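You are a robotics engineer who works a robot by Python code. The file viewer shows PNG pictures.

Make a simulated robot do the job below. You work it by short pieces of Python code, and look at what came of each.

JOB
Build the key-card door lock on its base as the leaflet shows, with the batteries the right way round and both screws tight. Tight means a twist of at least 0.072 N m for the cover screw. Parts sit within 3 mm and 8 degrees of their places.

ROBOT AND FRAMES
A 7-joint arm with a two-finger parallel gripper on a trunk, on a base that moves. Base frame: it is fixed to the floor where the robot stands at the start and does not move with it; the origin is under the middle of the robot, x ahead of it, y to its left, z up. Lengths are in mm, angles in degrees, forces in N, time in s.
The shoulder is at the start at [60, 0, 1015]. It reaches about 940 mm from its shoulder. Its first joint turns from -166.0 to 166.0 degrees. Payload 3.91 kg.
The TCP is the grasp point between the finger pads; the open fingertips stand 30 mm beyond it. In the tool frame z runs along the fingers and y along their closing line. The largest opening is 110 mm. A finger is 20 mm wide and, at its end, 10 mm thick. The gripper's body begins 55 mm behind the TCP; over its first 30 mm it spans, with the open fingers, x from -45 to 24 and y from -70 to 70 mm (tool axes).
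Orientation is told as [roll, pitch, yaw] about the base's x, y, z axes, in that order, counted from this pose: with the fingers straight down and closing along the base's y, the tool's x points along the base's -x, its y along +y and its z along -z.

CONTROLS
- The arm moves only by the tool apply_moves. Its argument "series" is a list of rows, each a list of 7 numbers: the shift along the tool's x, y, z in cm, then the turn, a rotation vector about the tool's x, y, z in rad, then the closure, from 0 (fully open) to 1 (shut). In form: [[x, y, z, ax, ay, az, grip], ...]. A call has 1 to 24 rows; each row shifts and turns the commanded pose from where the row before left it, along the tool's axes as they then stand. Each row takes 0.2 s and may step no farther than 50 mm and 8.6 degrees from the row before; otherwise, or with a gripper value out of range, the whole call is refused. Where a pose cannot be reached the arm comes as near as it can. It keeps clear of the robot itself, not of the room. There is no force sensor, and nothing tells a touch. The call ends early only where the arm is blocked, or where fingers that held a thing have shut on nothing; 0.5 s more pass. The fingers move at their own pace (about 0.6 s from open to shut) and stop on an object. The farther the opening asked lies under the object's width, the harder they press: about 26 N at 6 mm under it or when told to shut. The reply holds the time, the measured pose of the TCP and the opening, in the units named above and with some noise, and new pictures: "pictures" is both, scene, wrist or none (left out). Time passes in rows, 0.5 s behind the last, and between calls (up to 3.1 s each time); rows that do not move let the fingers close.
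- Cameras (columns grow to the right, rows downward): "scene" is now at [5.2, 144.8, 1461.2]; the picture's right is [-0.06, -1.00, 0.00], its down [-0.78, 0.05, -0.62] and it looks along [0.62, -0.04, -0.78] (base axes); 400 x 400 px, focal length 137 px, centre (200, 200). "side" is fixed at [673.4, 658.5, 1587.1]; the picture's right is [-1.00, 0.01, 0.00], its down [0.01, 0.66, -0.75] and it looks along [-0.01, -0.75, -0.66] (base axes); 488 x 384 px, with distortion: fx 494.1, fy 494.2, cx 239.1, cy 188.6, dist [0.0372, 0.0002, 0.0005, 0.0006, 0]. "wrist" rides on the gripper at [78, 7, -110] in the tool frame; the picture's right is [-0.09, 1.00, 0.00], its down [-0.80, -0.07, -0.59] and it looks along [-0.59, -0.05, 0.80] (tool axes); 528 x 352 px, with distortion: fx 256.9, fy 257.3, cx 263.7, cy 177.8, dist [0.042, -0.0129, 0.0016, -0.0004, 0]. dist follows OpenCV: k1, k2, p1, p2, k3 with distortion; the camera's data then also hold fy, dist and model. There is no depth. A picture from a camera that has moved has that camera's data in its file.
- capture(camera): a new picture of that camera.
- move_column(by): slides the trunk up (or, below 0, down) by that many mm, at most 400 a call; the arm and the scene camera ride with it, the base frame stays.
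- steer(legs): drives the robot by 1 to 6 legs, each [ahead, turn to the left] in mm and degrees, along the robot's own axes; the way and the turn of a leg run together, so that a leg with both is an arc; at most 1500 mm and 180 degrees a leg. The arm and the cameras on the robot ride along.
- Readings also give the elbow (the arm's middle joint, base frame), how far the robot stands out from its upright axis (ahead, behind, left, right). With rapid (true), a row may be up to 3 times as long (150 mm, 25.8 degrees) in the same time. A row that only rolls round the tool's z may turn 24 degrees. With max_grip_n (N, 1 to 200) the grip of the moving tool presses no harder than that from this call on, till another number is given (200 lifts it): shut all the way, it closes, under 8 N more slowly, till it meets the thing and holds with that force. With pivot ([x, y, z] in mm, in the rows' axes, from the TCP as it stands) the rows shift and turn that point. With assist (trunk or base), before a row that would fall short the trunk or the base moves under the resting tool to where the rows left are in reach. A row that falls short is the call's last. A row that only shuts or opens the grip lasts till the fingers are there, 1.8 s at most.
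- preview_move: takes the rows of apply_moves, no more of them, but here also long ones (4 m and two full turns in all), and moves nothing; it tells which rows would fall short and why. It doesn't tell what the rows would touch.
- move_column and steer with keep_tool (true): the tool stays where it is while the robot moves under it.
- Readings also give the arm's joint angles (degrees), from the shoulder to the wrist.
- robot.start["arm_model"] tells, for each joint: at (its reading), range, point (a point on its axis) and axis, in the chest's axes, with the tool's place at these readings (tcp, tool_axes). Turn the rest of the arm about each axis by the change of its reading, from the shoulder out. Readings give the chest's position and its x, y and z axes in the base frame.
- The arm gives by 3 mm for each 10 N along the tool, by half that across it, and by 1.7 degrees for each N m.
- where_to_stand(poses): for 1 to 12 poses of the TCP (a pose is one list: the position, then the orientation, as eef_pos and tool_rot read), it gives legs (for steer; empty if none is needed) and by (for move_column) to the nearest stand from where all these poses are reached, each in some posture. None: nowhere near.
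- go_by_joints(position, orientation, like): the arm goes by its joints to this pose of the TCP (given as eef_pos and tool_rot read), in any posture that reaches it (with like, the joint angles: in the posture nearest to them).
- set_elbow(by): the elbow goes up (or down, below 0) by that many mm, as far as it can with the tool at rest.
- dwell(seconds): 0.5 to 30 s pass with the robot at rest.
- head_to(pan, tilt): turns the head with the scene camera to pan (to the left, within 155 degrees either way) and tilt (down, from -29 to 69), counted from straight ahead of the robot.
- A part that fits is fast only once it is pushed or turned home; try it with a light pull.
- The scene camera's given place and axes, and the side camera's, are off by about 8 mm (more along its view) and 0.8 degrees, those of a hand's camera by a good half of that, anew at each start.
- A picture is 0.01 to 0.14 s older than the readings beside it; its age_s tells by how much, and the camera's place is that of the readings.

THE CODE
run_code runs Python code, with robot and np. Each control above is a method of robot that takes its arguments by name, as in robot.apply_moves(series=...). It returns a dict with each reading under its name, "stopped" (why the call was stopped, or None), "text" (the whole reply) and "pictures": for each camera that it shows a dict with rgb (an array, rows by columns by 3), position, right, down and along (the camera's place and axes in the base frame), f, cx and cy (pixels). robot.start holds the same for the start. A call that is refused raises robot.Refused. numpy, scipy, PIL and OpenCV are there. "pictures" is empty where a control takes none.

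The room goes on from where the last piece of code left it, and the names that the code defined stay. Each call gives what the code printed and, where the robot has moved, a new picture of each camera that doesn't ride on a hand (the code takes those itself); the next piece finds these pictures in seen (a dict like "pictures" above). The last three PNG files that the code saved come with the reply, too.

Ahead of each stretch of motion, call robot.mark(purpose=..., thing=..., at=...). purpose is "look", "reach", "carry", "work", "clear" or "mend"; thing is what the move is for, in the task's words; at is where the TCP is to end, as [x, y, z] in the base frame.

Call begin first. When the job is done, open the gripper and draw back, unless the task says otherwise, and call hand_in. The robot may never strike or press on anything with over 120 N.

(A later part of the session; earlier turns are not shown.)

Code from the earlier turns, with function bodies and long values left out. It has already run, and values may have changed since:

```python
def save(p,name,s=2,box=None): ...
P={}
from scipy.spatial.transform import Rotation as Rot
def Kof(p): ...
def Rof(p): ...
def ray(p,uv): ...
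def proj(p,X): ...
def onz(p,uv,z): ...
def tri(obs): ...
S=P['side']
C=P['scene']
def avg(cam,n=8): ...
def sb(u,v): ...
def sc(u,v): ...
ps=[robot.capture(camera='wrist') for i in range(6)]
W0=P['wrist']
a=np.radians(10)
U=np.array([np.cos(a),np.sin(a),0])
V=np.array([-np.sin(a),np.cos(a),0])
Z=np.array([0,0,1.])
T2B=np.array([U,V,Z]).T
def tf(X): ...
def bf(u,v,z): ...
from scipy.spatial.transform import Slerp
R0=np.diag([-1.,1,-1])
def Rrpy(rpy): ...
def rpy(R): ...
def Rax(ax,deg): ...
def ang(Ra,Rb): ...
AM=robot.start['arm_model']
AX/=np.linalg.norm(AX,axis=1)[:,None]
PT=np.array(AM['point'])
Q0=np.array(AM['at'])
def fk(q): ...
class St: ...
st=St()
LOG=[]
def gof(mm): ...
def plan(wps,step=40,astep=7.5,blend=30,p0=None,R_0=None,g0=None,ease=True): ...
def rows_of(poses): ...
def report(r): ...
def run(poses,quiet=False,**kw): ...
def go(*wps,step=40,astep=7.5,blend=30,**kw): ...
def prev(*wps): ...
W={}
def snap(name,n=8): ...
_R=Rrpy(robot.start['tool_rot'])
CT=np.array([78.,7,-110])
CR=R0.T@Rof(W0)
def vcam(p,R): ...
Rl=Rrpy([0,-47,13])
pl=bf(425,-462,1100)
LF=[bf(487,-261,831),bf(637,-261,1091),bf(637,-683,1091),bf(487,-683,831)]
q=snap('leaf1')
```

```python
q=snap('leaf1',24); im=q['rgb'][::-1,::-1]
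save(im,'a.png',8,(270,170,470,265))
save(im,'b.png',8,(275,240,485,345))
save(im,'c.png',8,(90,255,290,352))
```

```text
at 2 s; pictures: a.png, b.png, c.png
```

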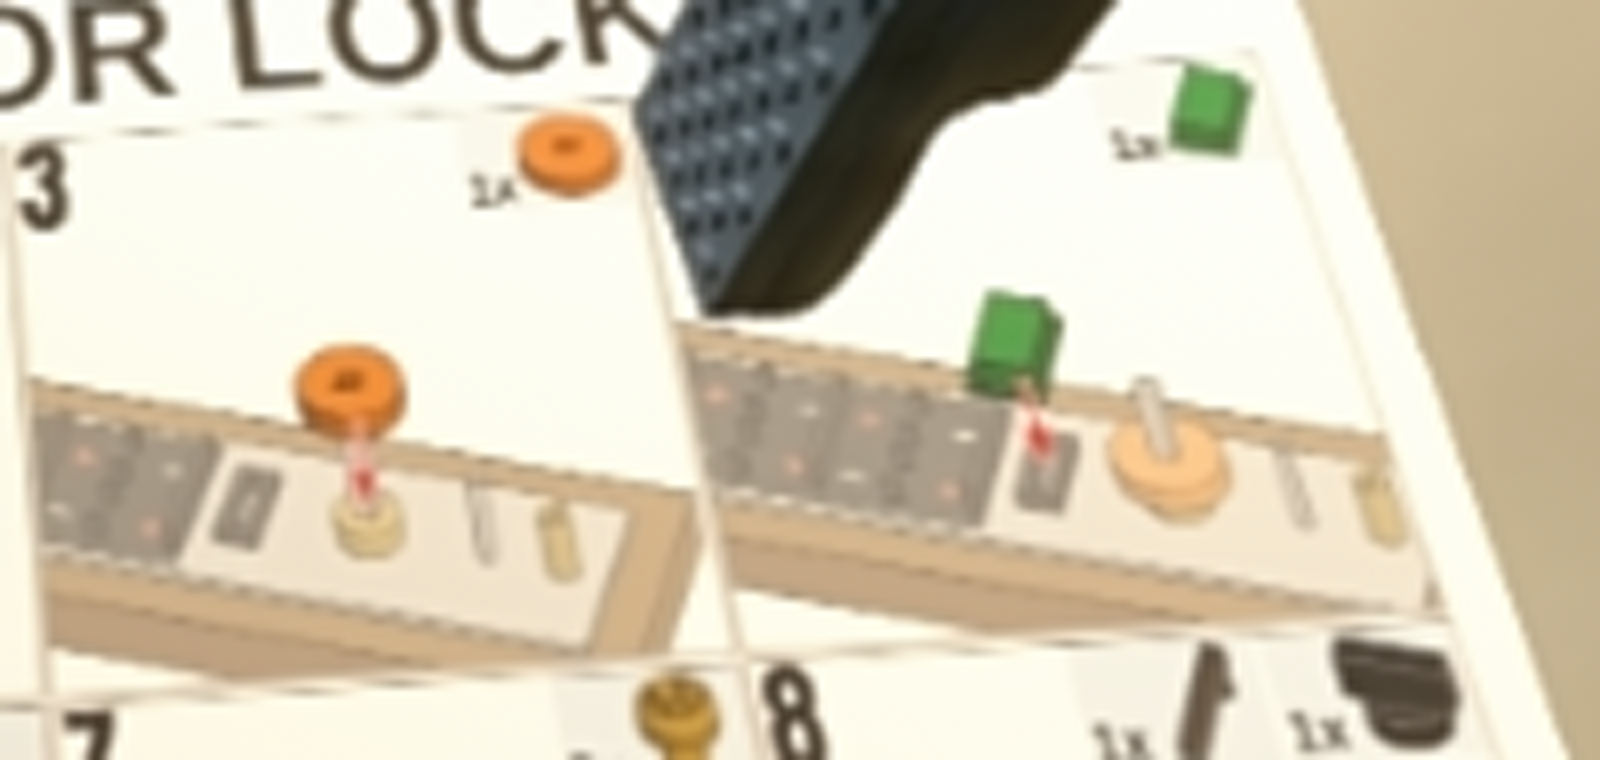

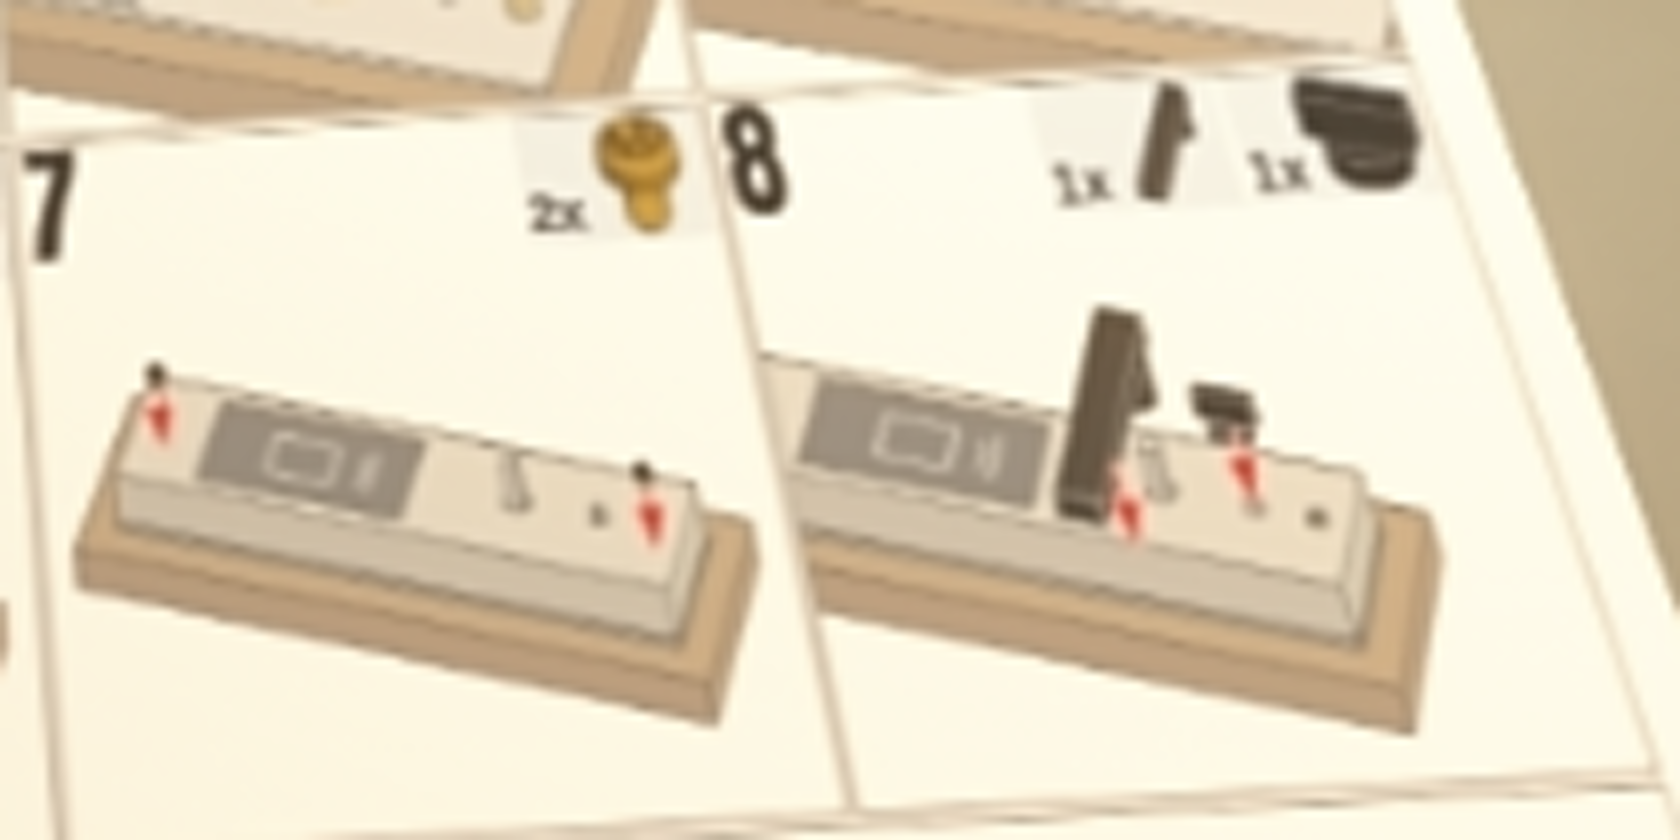

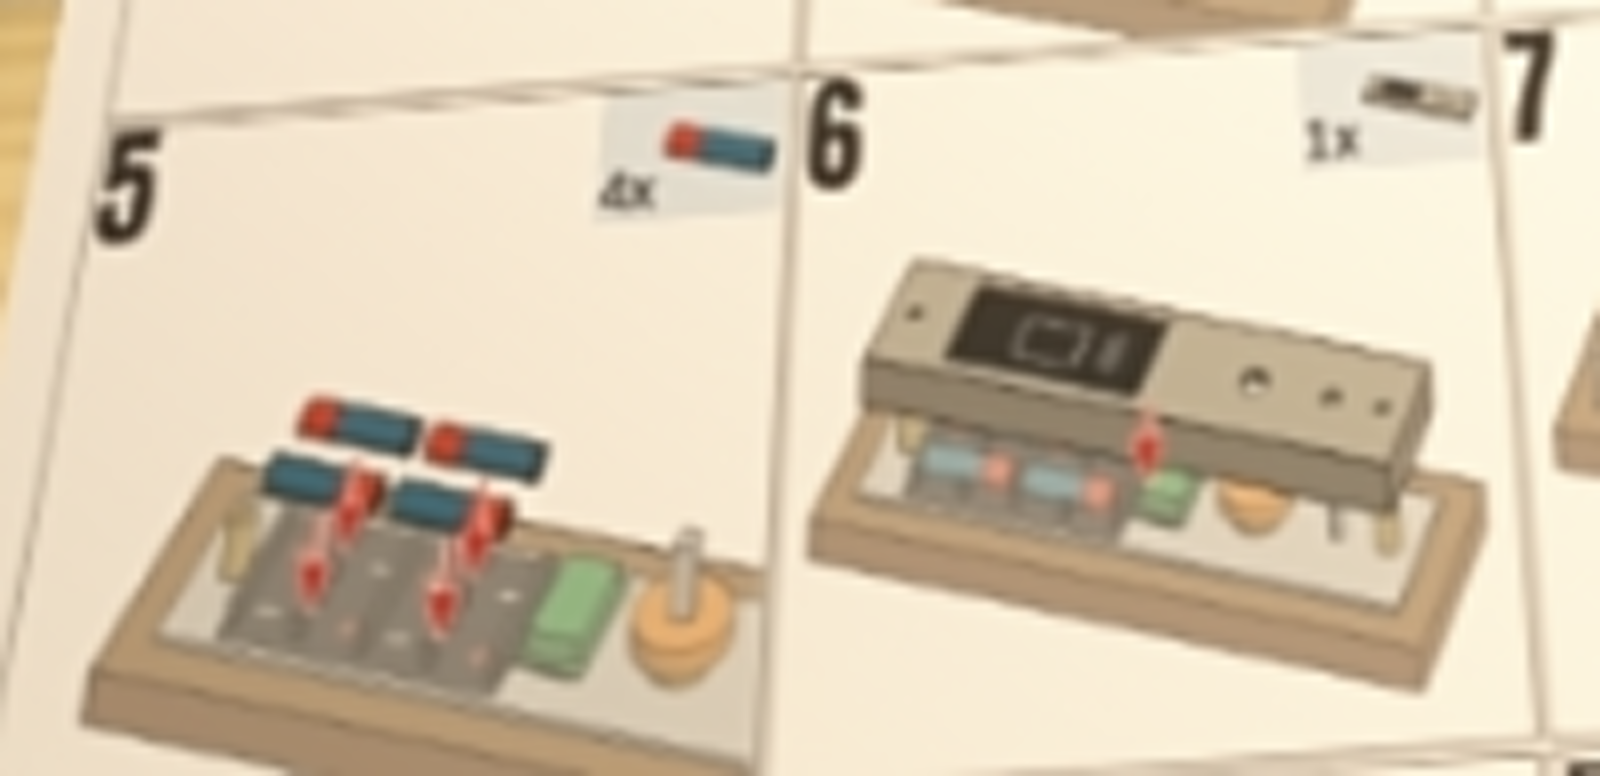

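```python
p1=bf(420,-425,1085)
robot.mark(purpose='look',thing='leaflet',at=list(p1))
go((p1,Rrpy([0,-12,8]),110))
q=snap('leaf2',12)
save(q['rgb'][::-1,::-1],'a.png',4,(80,120,460,352))
```

```text
t 3.8 uvz [ 419.55 -427.45 1085.7 ] err [-0.45 -2.45  0.7 ] rot [0.0, -11.8, 7.9] aerr 0.22 open 110.0 q [-99.8, -31.7, -123.2, 85.0, -20.5, 67.6, -31.4] elb [  91. -226. 1328.] chest [  -0.77    0.24 1014.8 ]
at 4 s; pictures: scene, side, a.png
```

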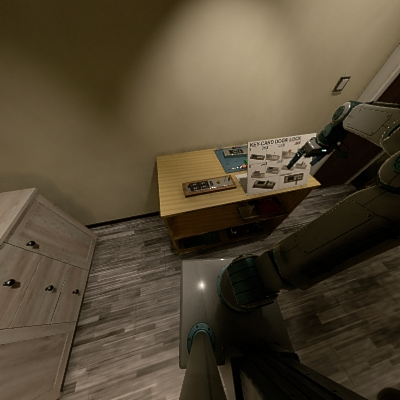

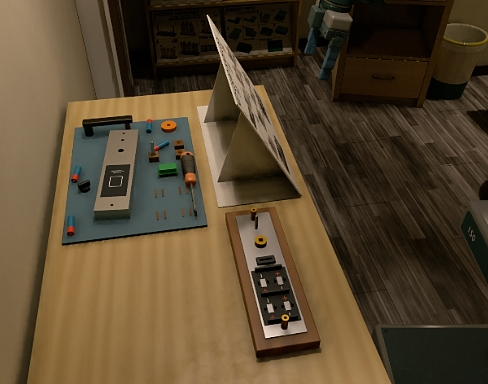

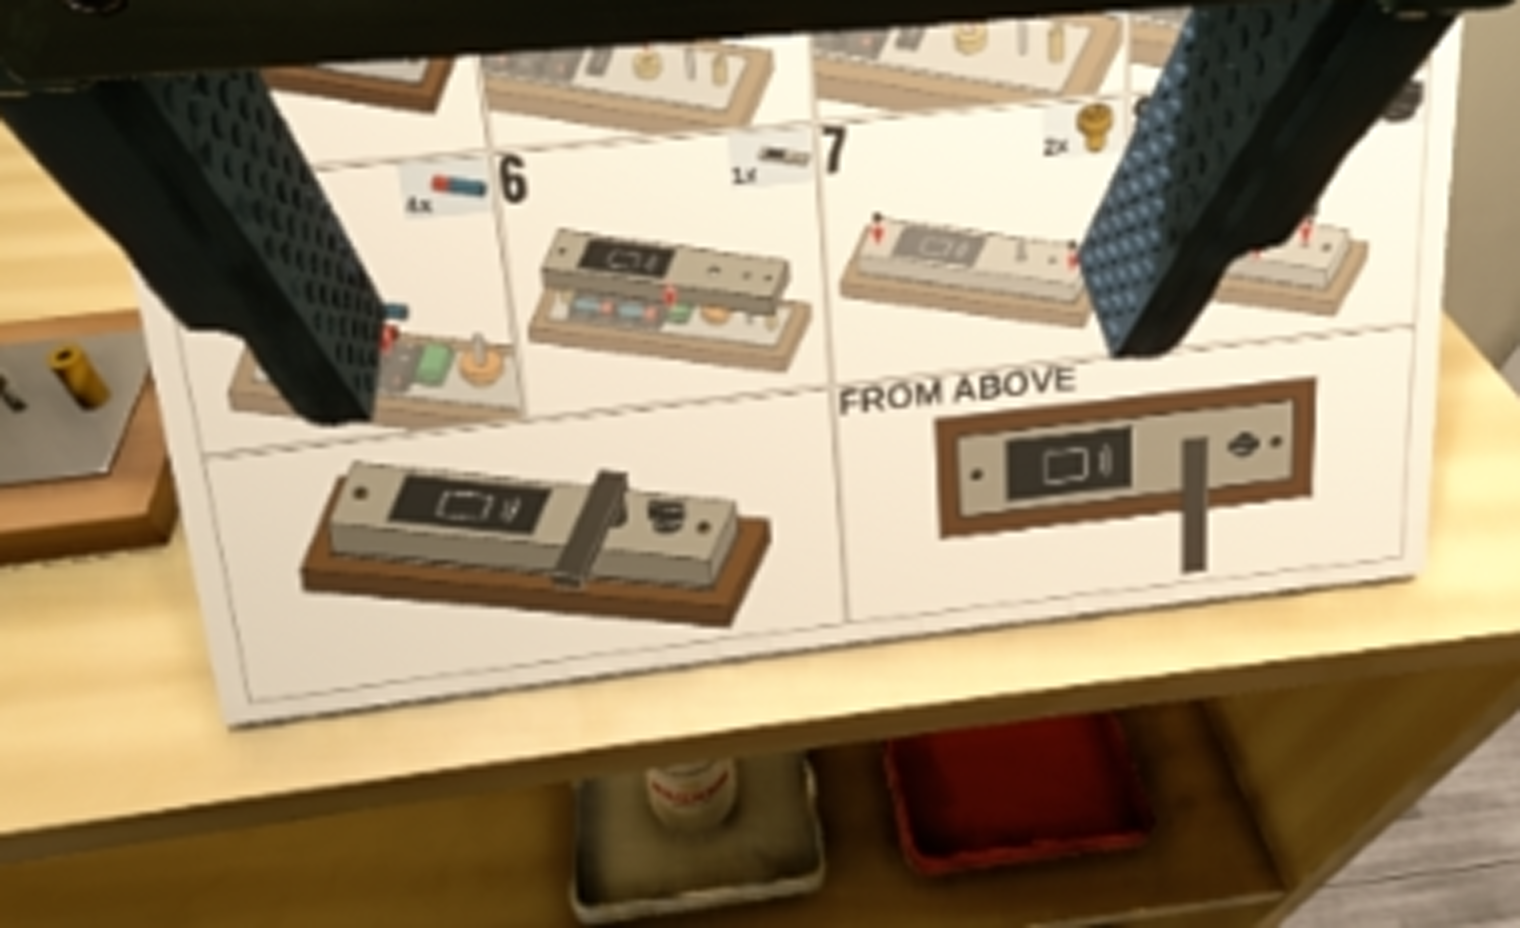

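```python
def tcp_from_cam(q):
    R=Rof(q)@CR.T; return q['position']-R@CT,R
for n in W:
    q=W[n];p,R=tcp_from_cam(q);f=fk(q['rd']['joint angles'])
    print(n,tf(p-q['cp']),rpy(R),'| meas',tf(q['mp']-q['cp']),'| fk',tf(f[0]+[0,0,1015]-q['cp']),rpy(f[1]))
q=robot.capture(camera='wrist');print(q['taken']);q=q['pictures']['wrist'];p,R=tcp_from_cam(q);print(tf(p-st.p),rpy(R))
print(tcp_from_cam(W0)[0], fk(robot.start['joint angles'])[0])
print([m for m in dir(robot) if not m.startswith('_')])
```

```text
leaf1 [-1.21 -0.97  0.74] [  0.04 -47.01  12.84] | meas [-0.74  0.82 -0.4 ] | fk [-1.84 -0.18  0.47] [  0.15 -47.02  12.8 ]
leaf2 [ 0.99 -4.68 -0.27] [ -0.05 -11.95   7.94] | meas [-0.45 -2.45  0.7 ] | fk [-0.03 -2.11  0.41] [  0.01 -11.75   7.87]

[ 0.99 -4.68 -0.27] [ -0.05 -11.95   7.94]
[ 279.6 -272.7 1098. ] [ 279.71 -273.18   84.78]
['Refused', 'start']
at 4 s; pictures: none, as the robot has not moved
```

```python
from scipy.optimize import least_squares
def ik(p,R,chest,head,q0,swivel_up=True):
    Rc=Rax(Z,head); pc=Rc.T@(np.array(p)-chest); Rt=Rc.T@R
    def f(q):
        t,Rq,pts,axs=fk(q); w=pts[5]-pts[1]; e=pts[3]-pts[1]; n=np.cross(Z,w); n/=np.linalg.norm(n)
        return np.r_[t-pc,200*Rot.from_matrix(Rq.T@Rt).as_rotvec(),0.05*e@n if swivel_up else 0,1e-3*(q-q0)]
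    rg=np.array(AM['range']); q0=np.array(q0,float)
    s=least_squares(f,np.clip(q0,rg[:,0]+.1,rg[:,1]-.1),bounds=(rg[:,0],rg[:,1])); return s.x,np.linalg.norm(s.fun[:6]),fk(s.x)[2]@Rc.T+chest
pt=np.array([520,-105,1215.]);Rt=Rrpy([0,0,0])
qq,e,_=ik(pt,Rt,np.array([0,0,1165]),0,[10,20,0,90,0,60,0]);print(qq,e)
robot.mark(purpose='reach',thing='spindle',at=list(bf(725,-450,1215)))
r=robot.move_column(by=150);print(r['text'])
r=robot.go_by_joints(position=list(pt),orientation=[0,0,0],like=[float(x) for x in qq]);print(r['text'])
st.p=pt;st.R=Rt;st.last=r
q=snap('trav');print(tcp_from_cam(q)[0])
save(q['rgb'][::-1,::-1],'a.png',3)
```

```text
[ 12.86  15.01   0.    98.04   0.    66.95 -12.86] 5.7933883855014215e-06
time_s: 6.2
eef_pos: [488.0, -348.5, 1234.8]
tool_rot: [0.0, -11.9, 8.0]
opening: 110.0
joint angles: [-100.4, -31.2, -124.4, 85.2, -19.6, 67.1, -32.2]
elbow: [129.2, -206.2, 1479.0]
trunk travel left (down, up): [-610.0, 0.0]
robot x, y, heading: [0.4, 0.9, 0.0]
stands out: [522.0, 250.0, 258.0, 420.0]
chest position: [0.7, 0.0, 1165.0]
chest axes: [[1.0, 0.0, -0.0001], [0.0, 1.0, 0.0], [0.0001, 0.0, 1.0]]
head pan, tilt: [-3.6, 51.6]
time_s: 10.7
eef_pos: [520.2, -104.9, 1216.0]
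tool_rot: [-0.3, 0.1, 0.0]
opening: 110.0
joint angles: [12.1, 14.9, -0.7, 98.1, -0.1, 66.8, -12.8]
elbow: [189.3, -27.4, 1519.1]
trunk travel left (down, up): [-610.0, 0.0]
robot x, y, heading: [0.4, 0.9, 0.0]
stands out: [567.0, 250.0, 258.0, 258.0]
chest position: [-0.3, -0.3, 1164.6]
chest axes: [[1.0, 0.0, 0.0], [0.0, 1.0, -0.0001], [0.0, 0.0001, 1.0]]
head pan, tilt: [-3.6, 51.6]
[ 521.67 -103.21 1215.19]
at 11 s; pictures: scene, side, a.png
```

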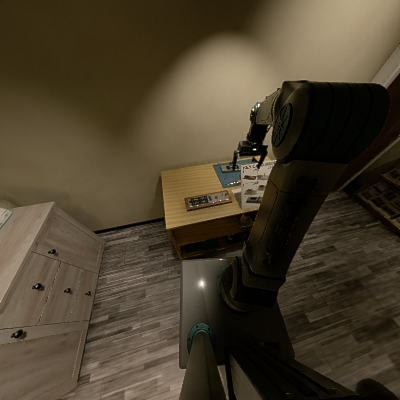

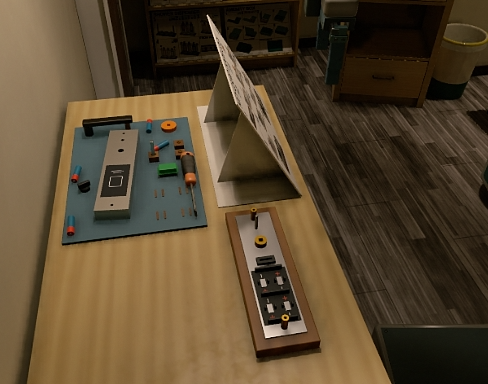

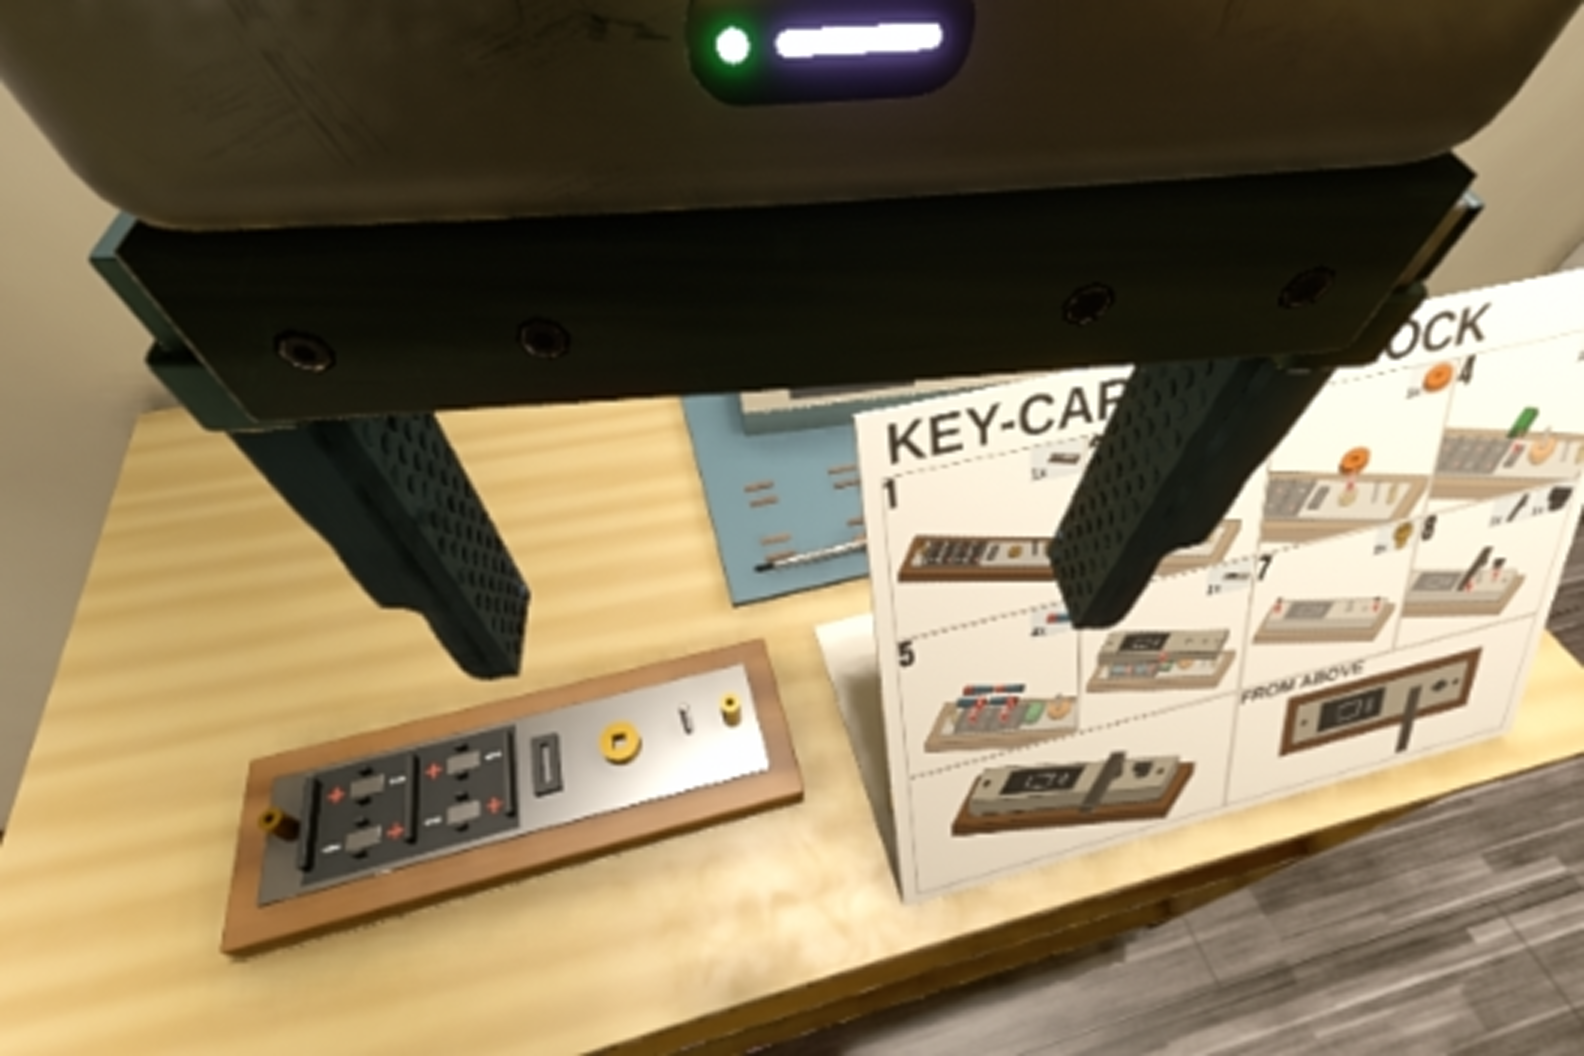

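```python
r=st.last; x,y,h=r['robot x, y, heading']
tg=bf(85,-345,0); d=tg[:2]-[x,y]; th=np.degrees(np.arctan2(d[1],d[0]))
robot.mark(purpose='reach',thing='spindle',at=list(bf(730,-450,1215)))
r=robot.steer(legs=[[0,float(th-h)],[float(np.linalg.norm(d)),0],[0,float(10-th)]]);print(r['text'],r['stopped'])
st.last=r; st.p=np.array(r['eef_pos']); st.R=Rrpy(r['tool_rot'])
print(tf([*r['robot x, y, heading'][:2],0]),tf(r['chest position']))
q=snap('trav2');save(q['rgb'][::-1,::-1],'a.png',3)
```

```text
time_s: 19.4
eef_pos: [669.7, -333.5, 1214.5]
tool_rot: [0.0, 0.0, 11.7]
opening: 110.0
joint angles: [12.3, 15.0, -0.8, 97.9, 0.2, 67.0, -13.4]
elbow: [336.9, -326.8, 1521.5]
trunk travel left (down, up): [-610.0, 0.0]
robot x, y, heading: [138.4, -329.9, 11.3]
stands out: [568.0, 259.0, 258.0, 258.0]
chest position: [140.2, -333.6, 1165.5]
chest axes: [[0.9803, 0.1974, -0.0002], [-0.1974, 0.9803, 0.0001], [0.0002, -0.0001, 1.0]]
head pan, tilt: [-3.6, 51.6] None
[  79.01 -348.92    0.  ] [  80.14 -352.88 1165.5 ]
at 19 s; pictures: scene, side, a.png
```

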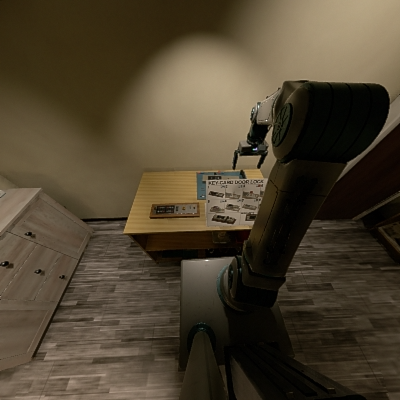

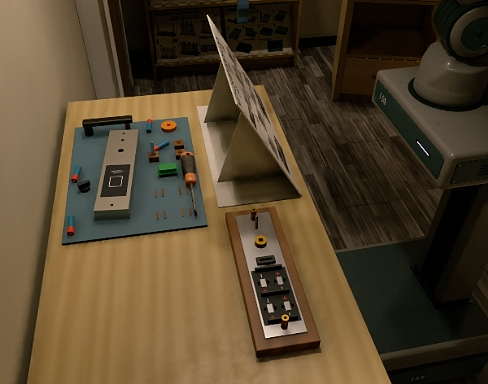

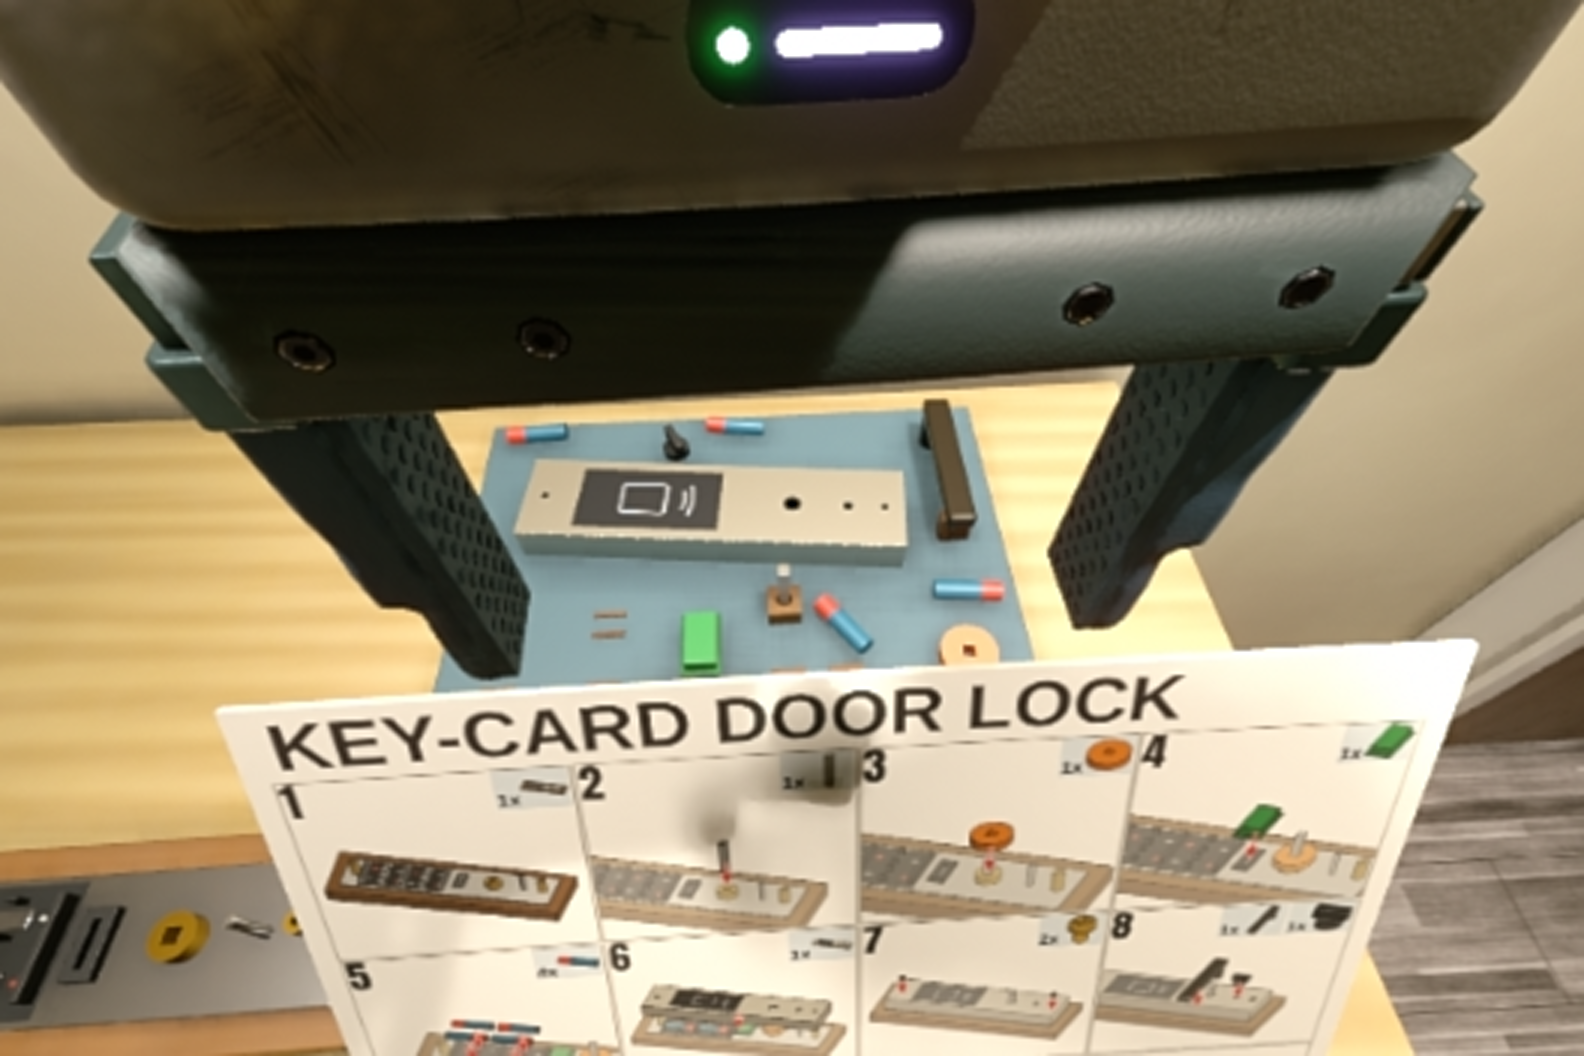

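```python
r=robot.steer(legs=[[128,-1.4]]);print(r['text'],r['stopped'])
st.last=r; st.p=np.array(r['eef_pos']); st.R=Rrpy(r['tool_rot'])
print(tf([*r['robot x, y, heading'][:2],0]),tf(r['chest position']),tf(st.p))
q=snap('trav3');save(q['rgb'][::-1,::-1],'a.png',3); print(tf(tcp_from_cam(q)[0]))
save(q['rgb'][::-1,::-1],'b.png',6,(130,150,390,310))
```

```text
time_s: 21.0
eef_pos: [796.3, -320.0, 1214.8]
tool_rot: [0.1, 0.0, 10.6]
opening: 110.0
joint angles: [12.3, 15.0, -0.8, 98.0, 0.2, 67.0, -13.4]
elbow: [457.6, -306.8, 1522.5]
trunk travel left (down, up): [-610.0, 0.0]
robot x, y, heading: [265.2, -307.0, 10.2]
stands out: [569.0, 259.0, 258.0, 258.0]
chest position: [264.2, -308.5, 1165.4]
chest axes: [[0.9842, 0.1773, -0.0004], [-0.1773, 0.9842, 0.0], [0.0004, 0.0001, 1.0]]
head pan, tilt: [-3.6, 51.6] None
[ 207.86 -348.39    0.  ] [ 206.62 -349.69 1165.4 ] [ 728.63 -453.41 1214.8 ]
[ 728.15 -453.72 1214.57]
at 21 s; pictures: scene, side, a.png, b.png
```

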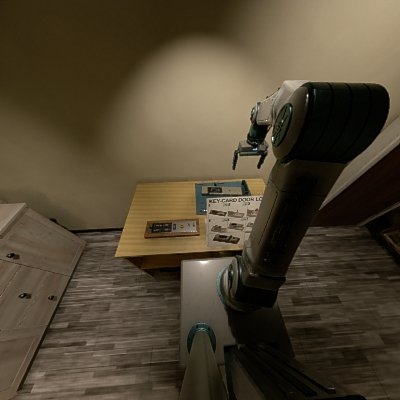

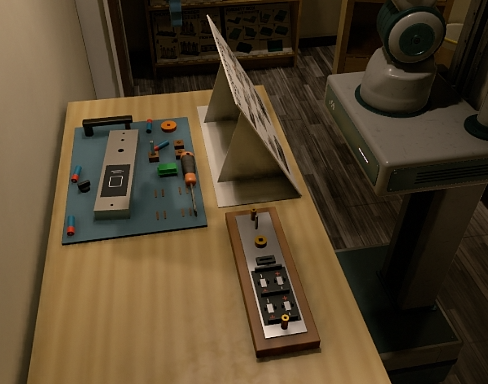

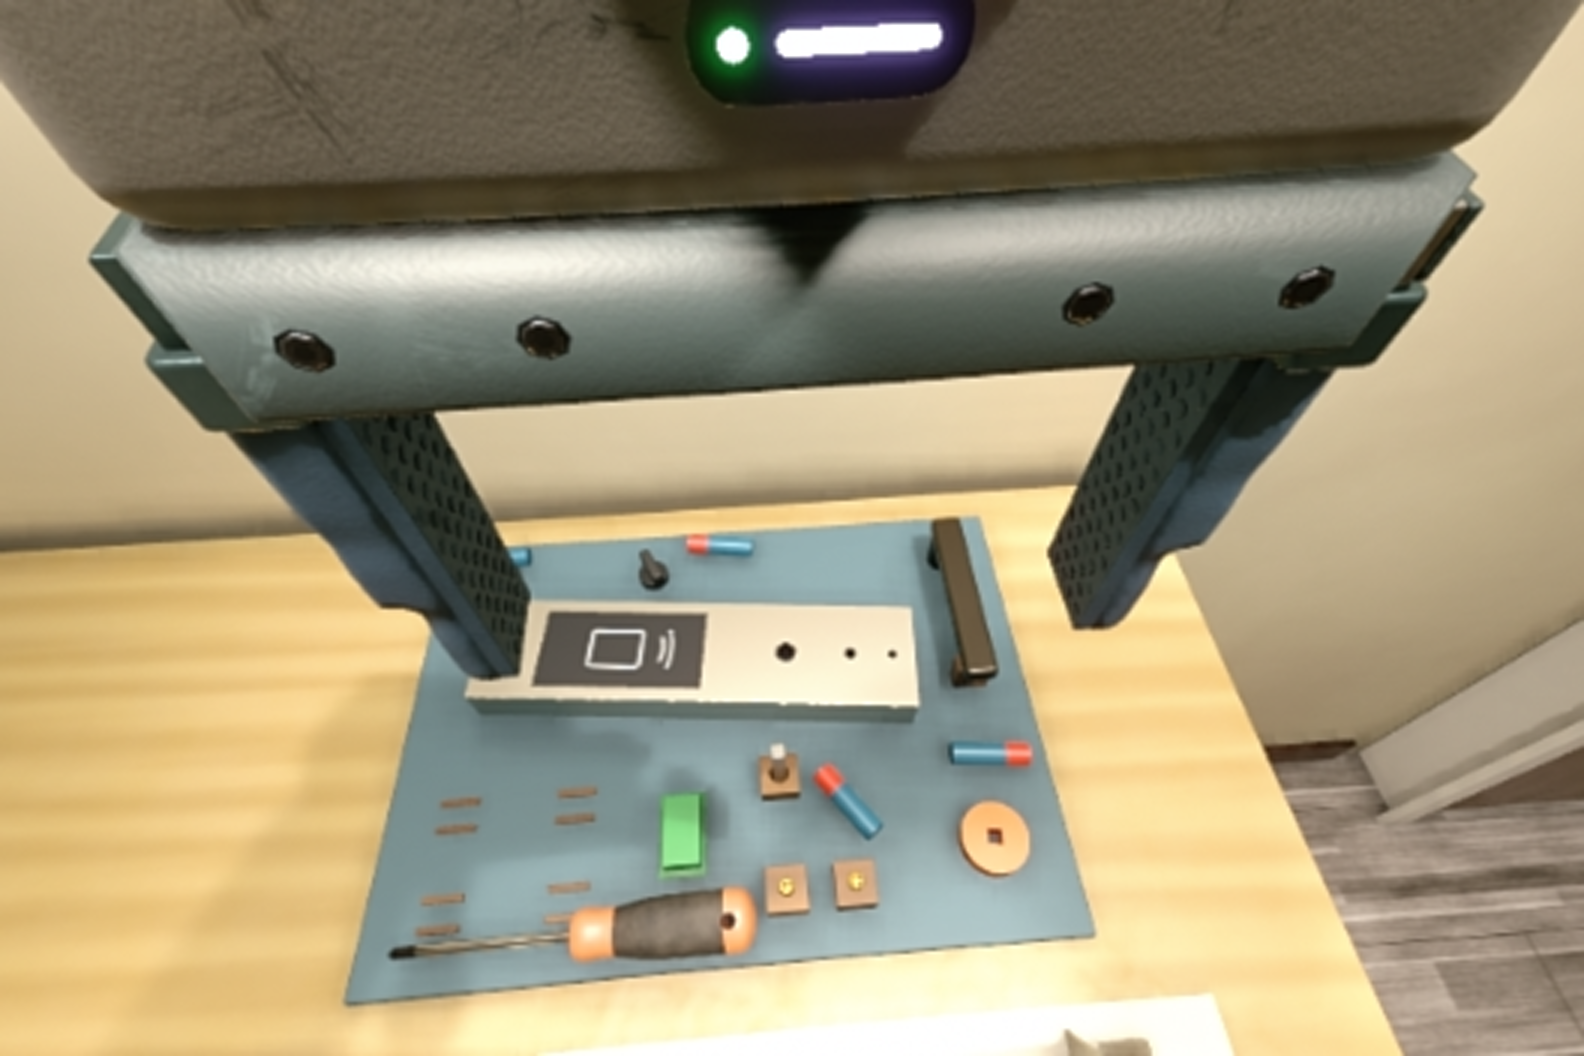

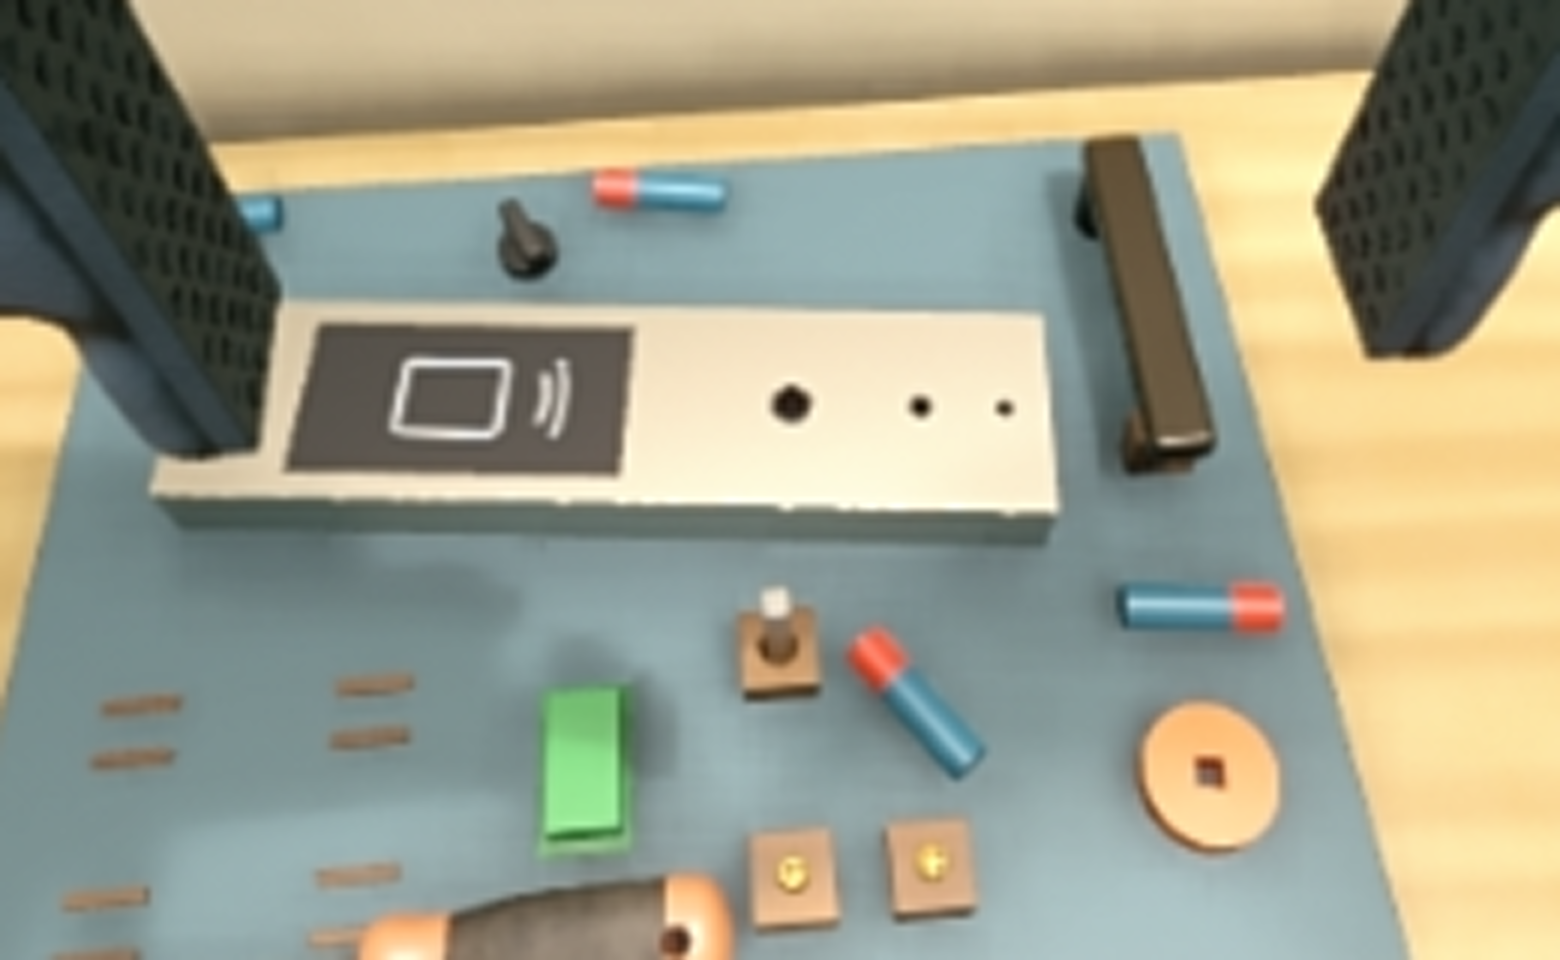

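```python
st.p=bf(728.3,-453.5,1214.7); st.R=Rrpy([0,0,10.55])
def RT(yaw=0,pitch=0,roll=0): return T2B@Rrpy([roll,pitch,yaw])
def mark(purpose,thing,p): robot.mark(purpose=purpose,thing=thing,at=[float(x) for x in p])
mark('reach','spindle',bf(809,-459,905))
go((bf(775,-457,1050),RT(),110))
q=snap('sp1');save(q['rgb'][::-1,::-1],'a.png',3); print(tf(tcp_from_cam(q)[0]),rpy(tcp_from_cam(q)[1]))
```

```text
t 22.6 uvz [ 773.   -457.48 1049.5 ] err [-2.   -0.48 -0.5 ] rot [0.1, 0.1, 10.1] aerr 0.17 open 110.0 q [11.8, 32.2, -0.7, 100.6, 0.6, 47.2, -12.5] elb [ 495. -399. 1466.] chest [ 206.4  -349.75 1165.5 ]  
[ 773.43 -457.55 1051.05] [ 0.02 -0.11  9.99]
at 23 s; pictures: scene, side, a.png
```

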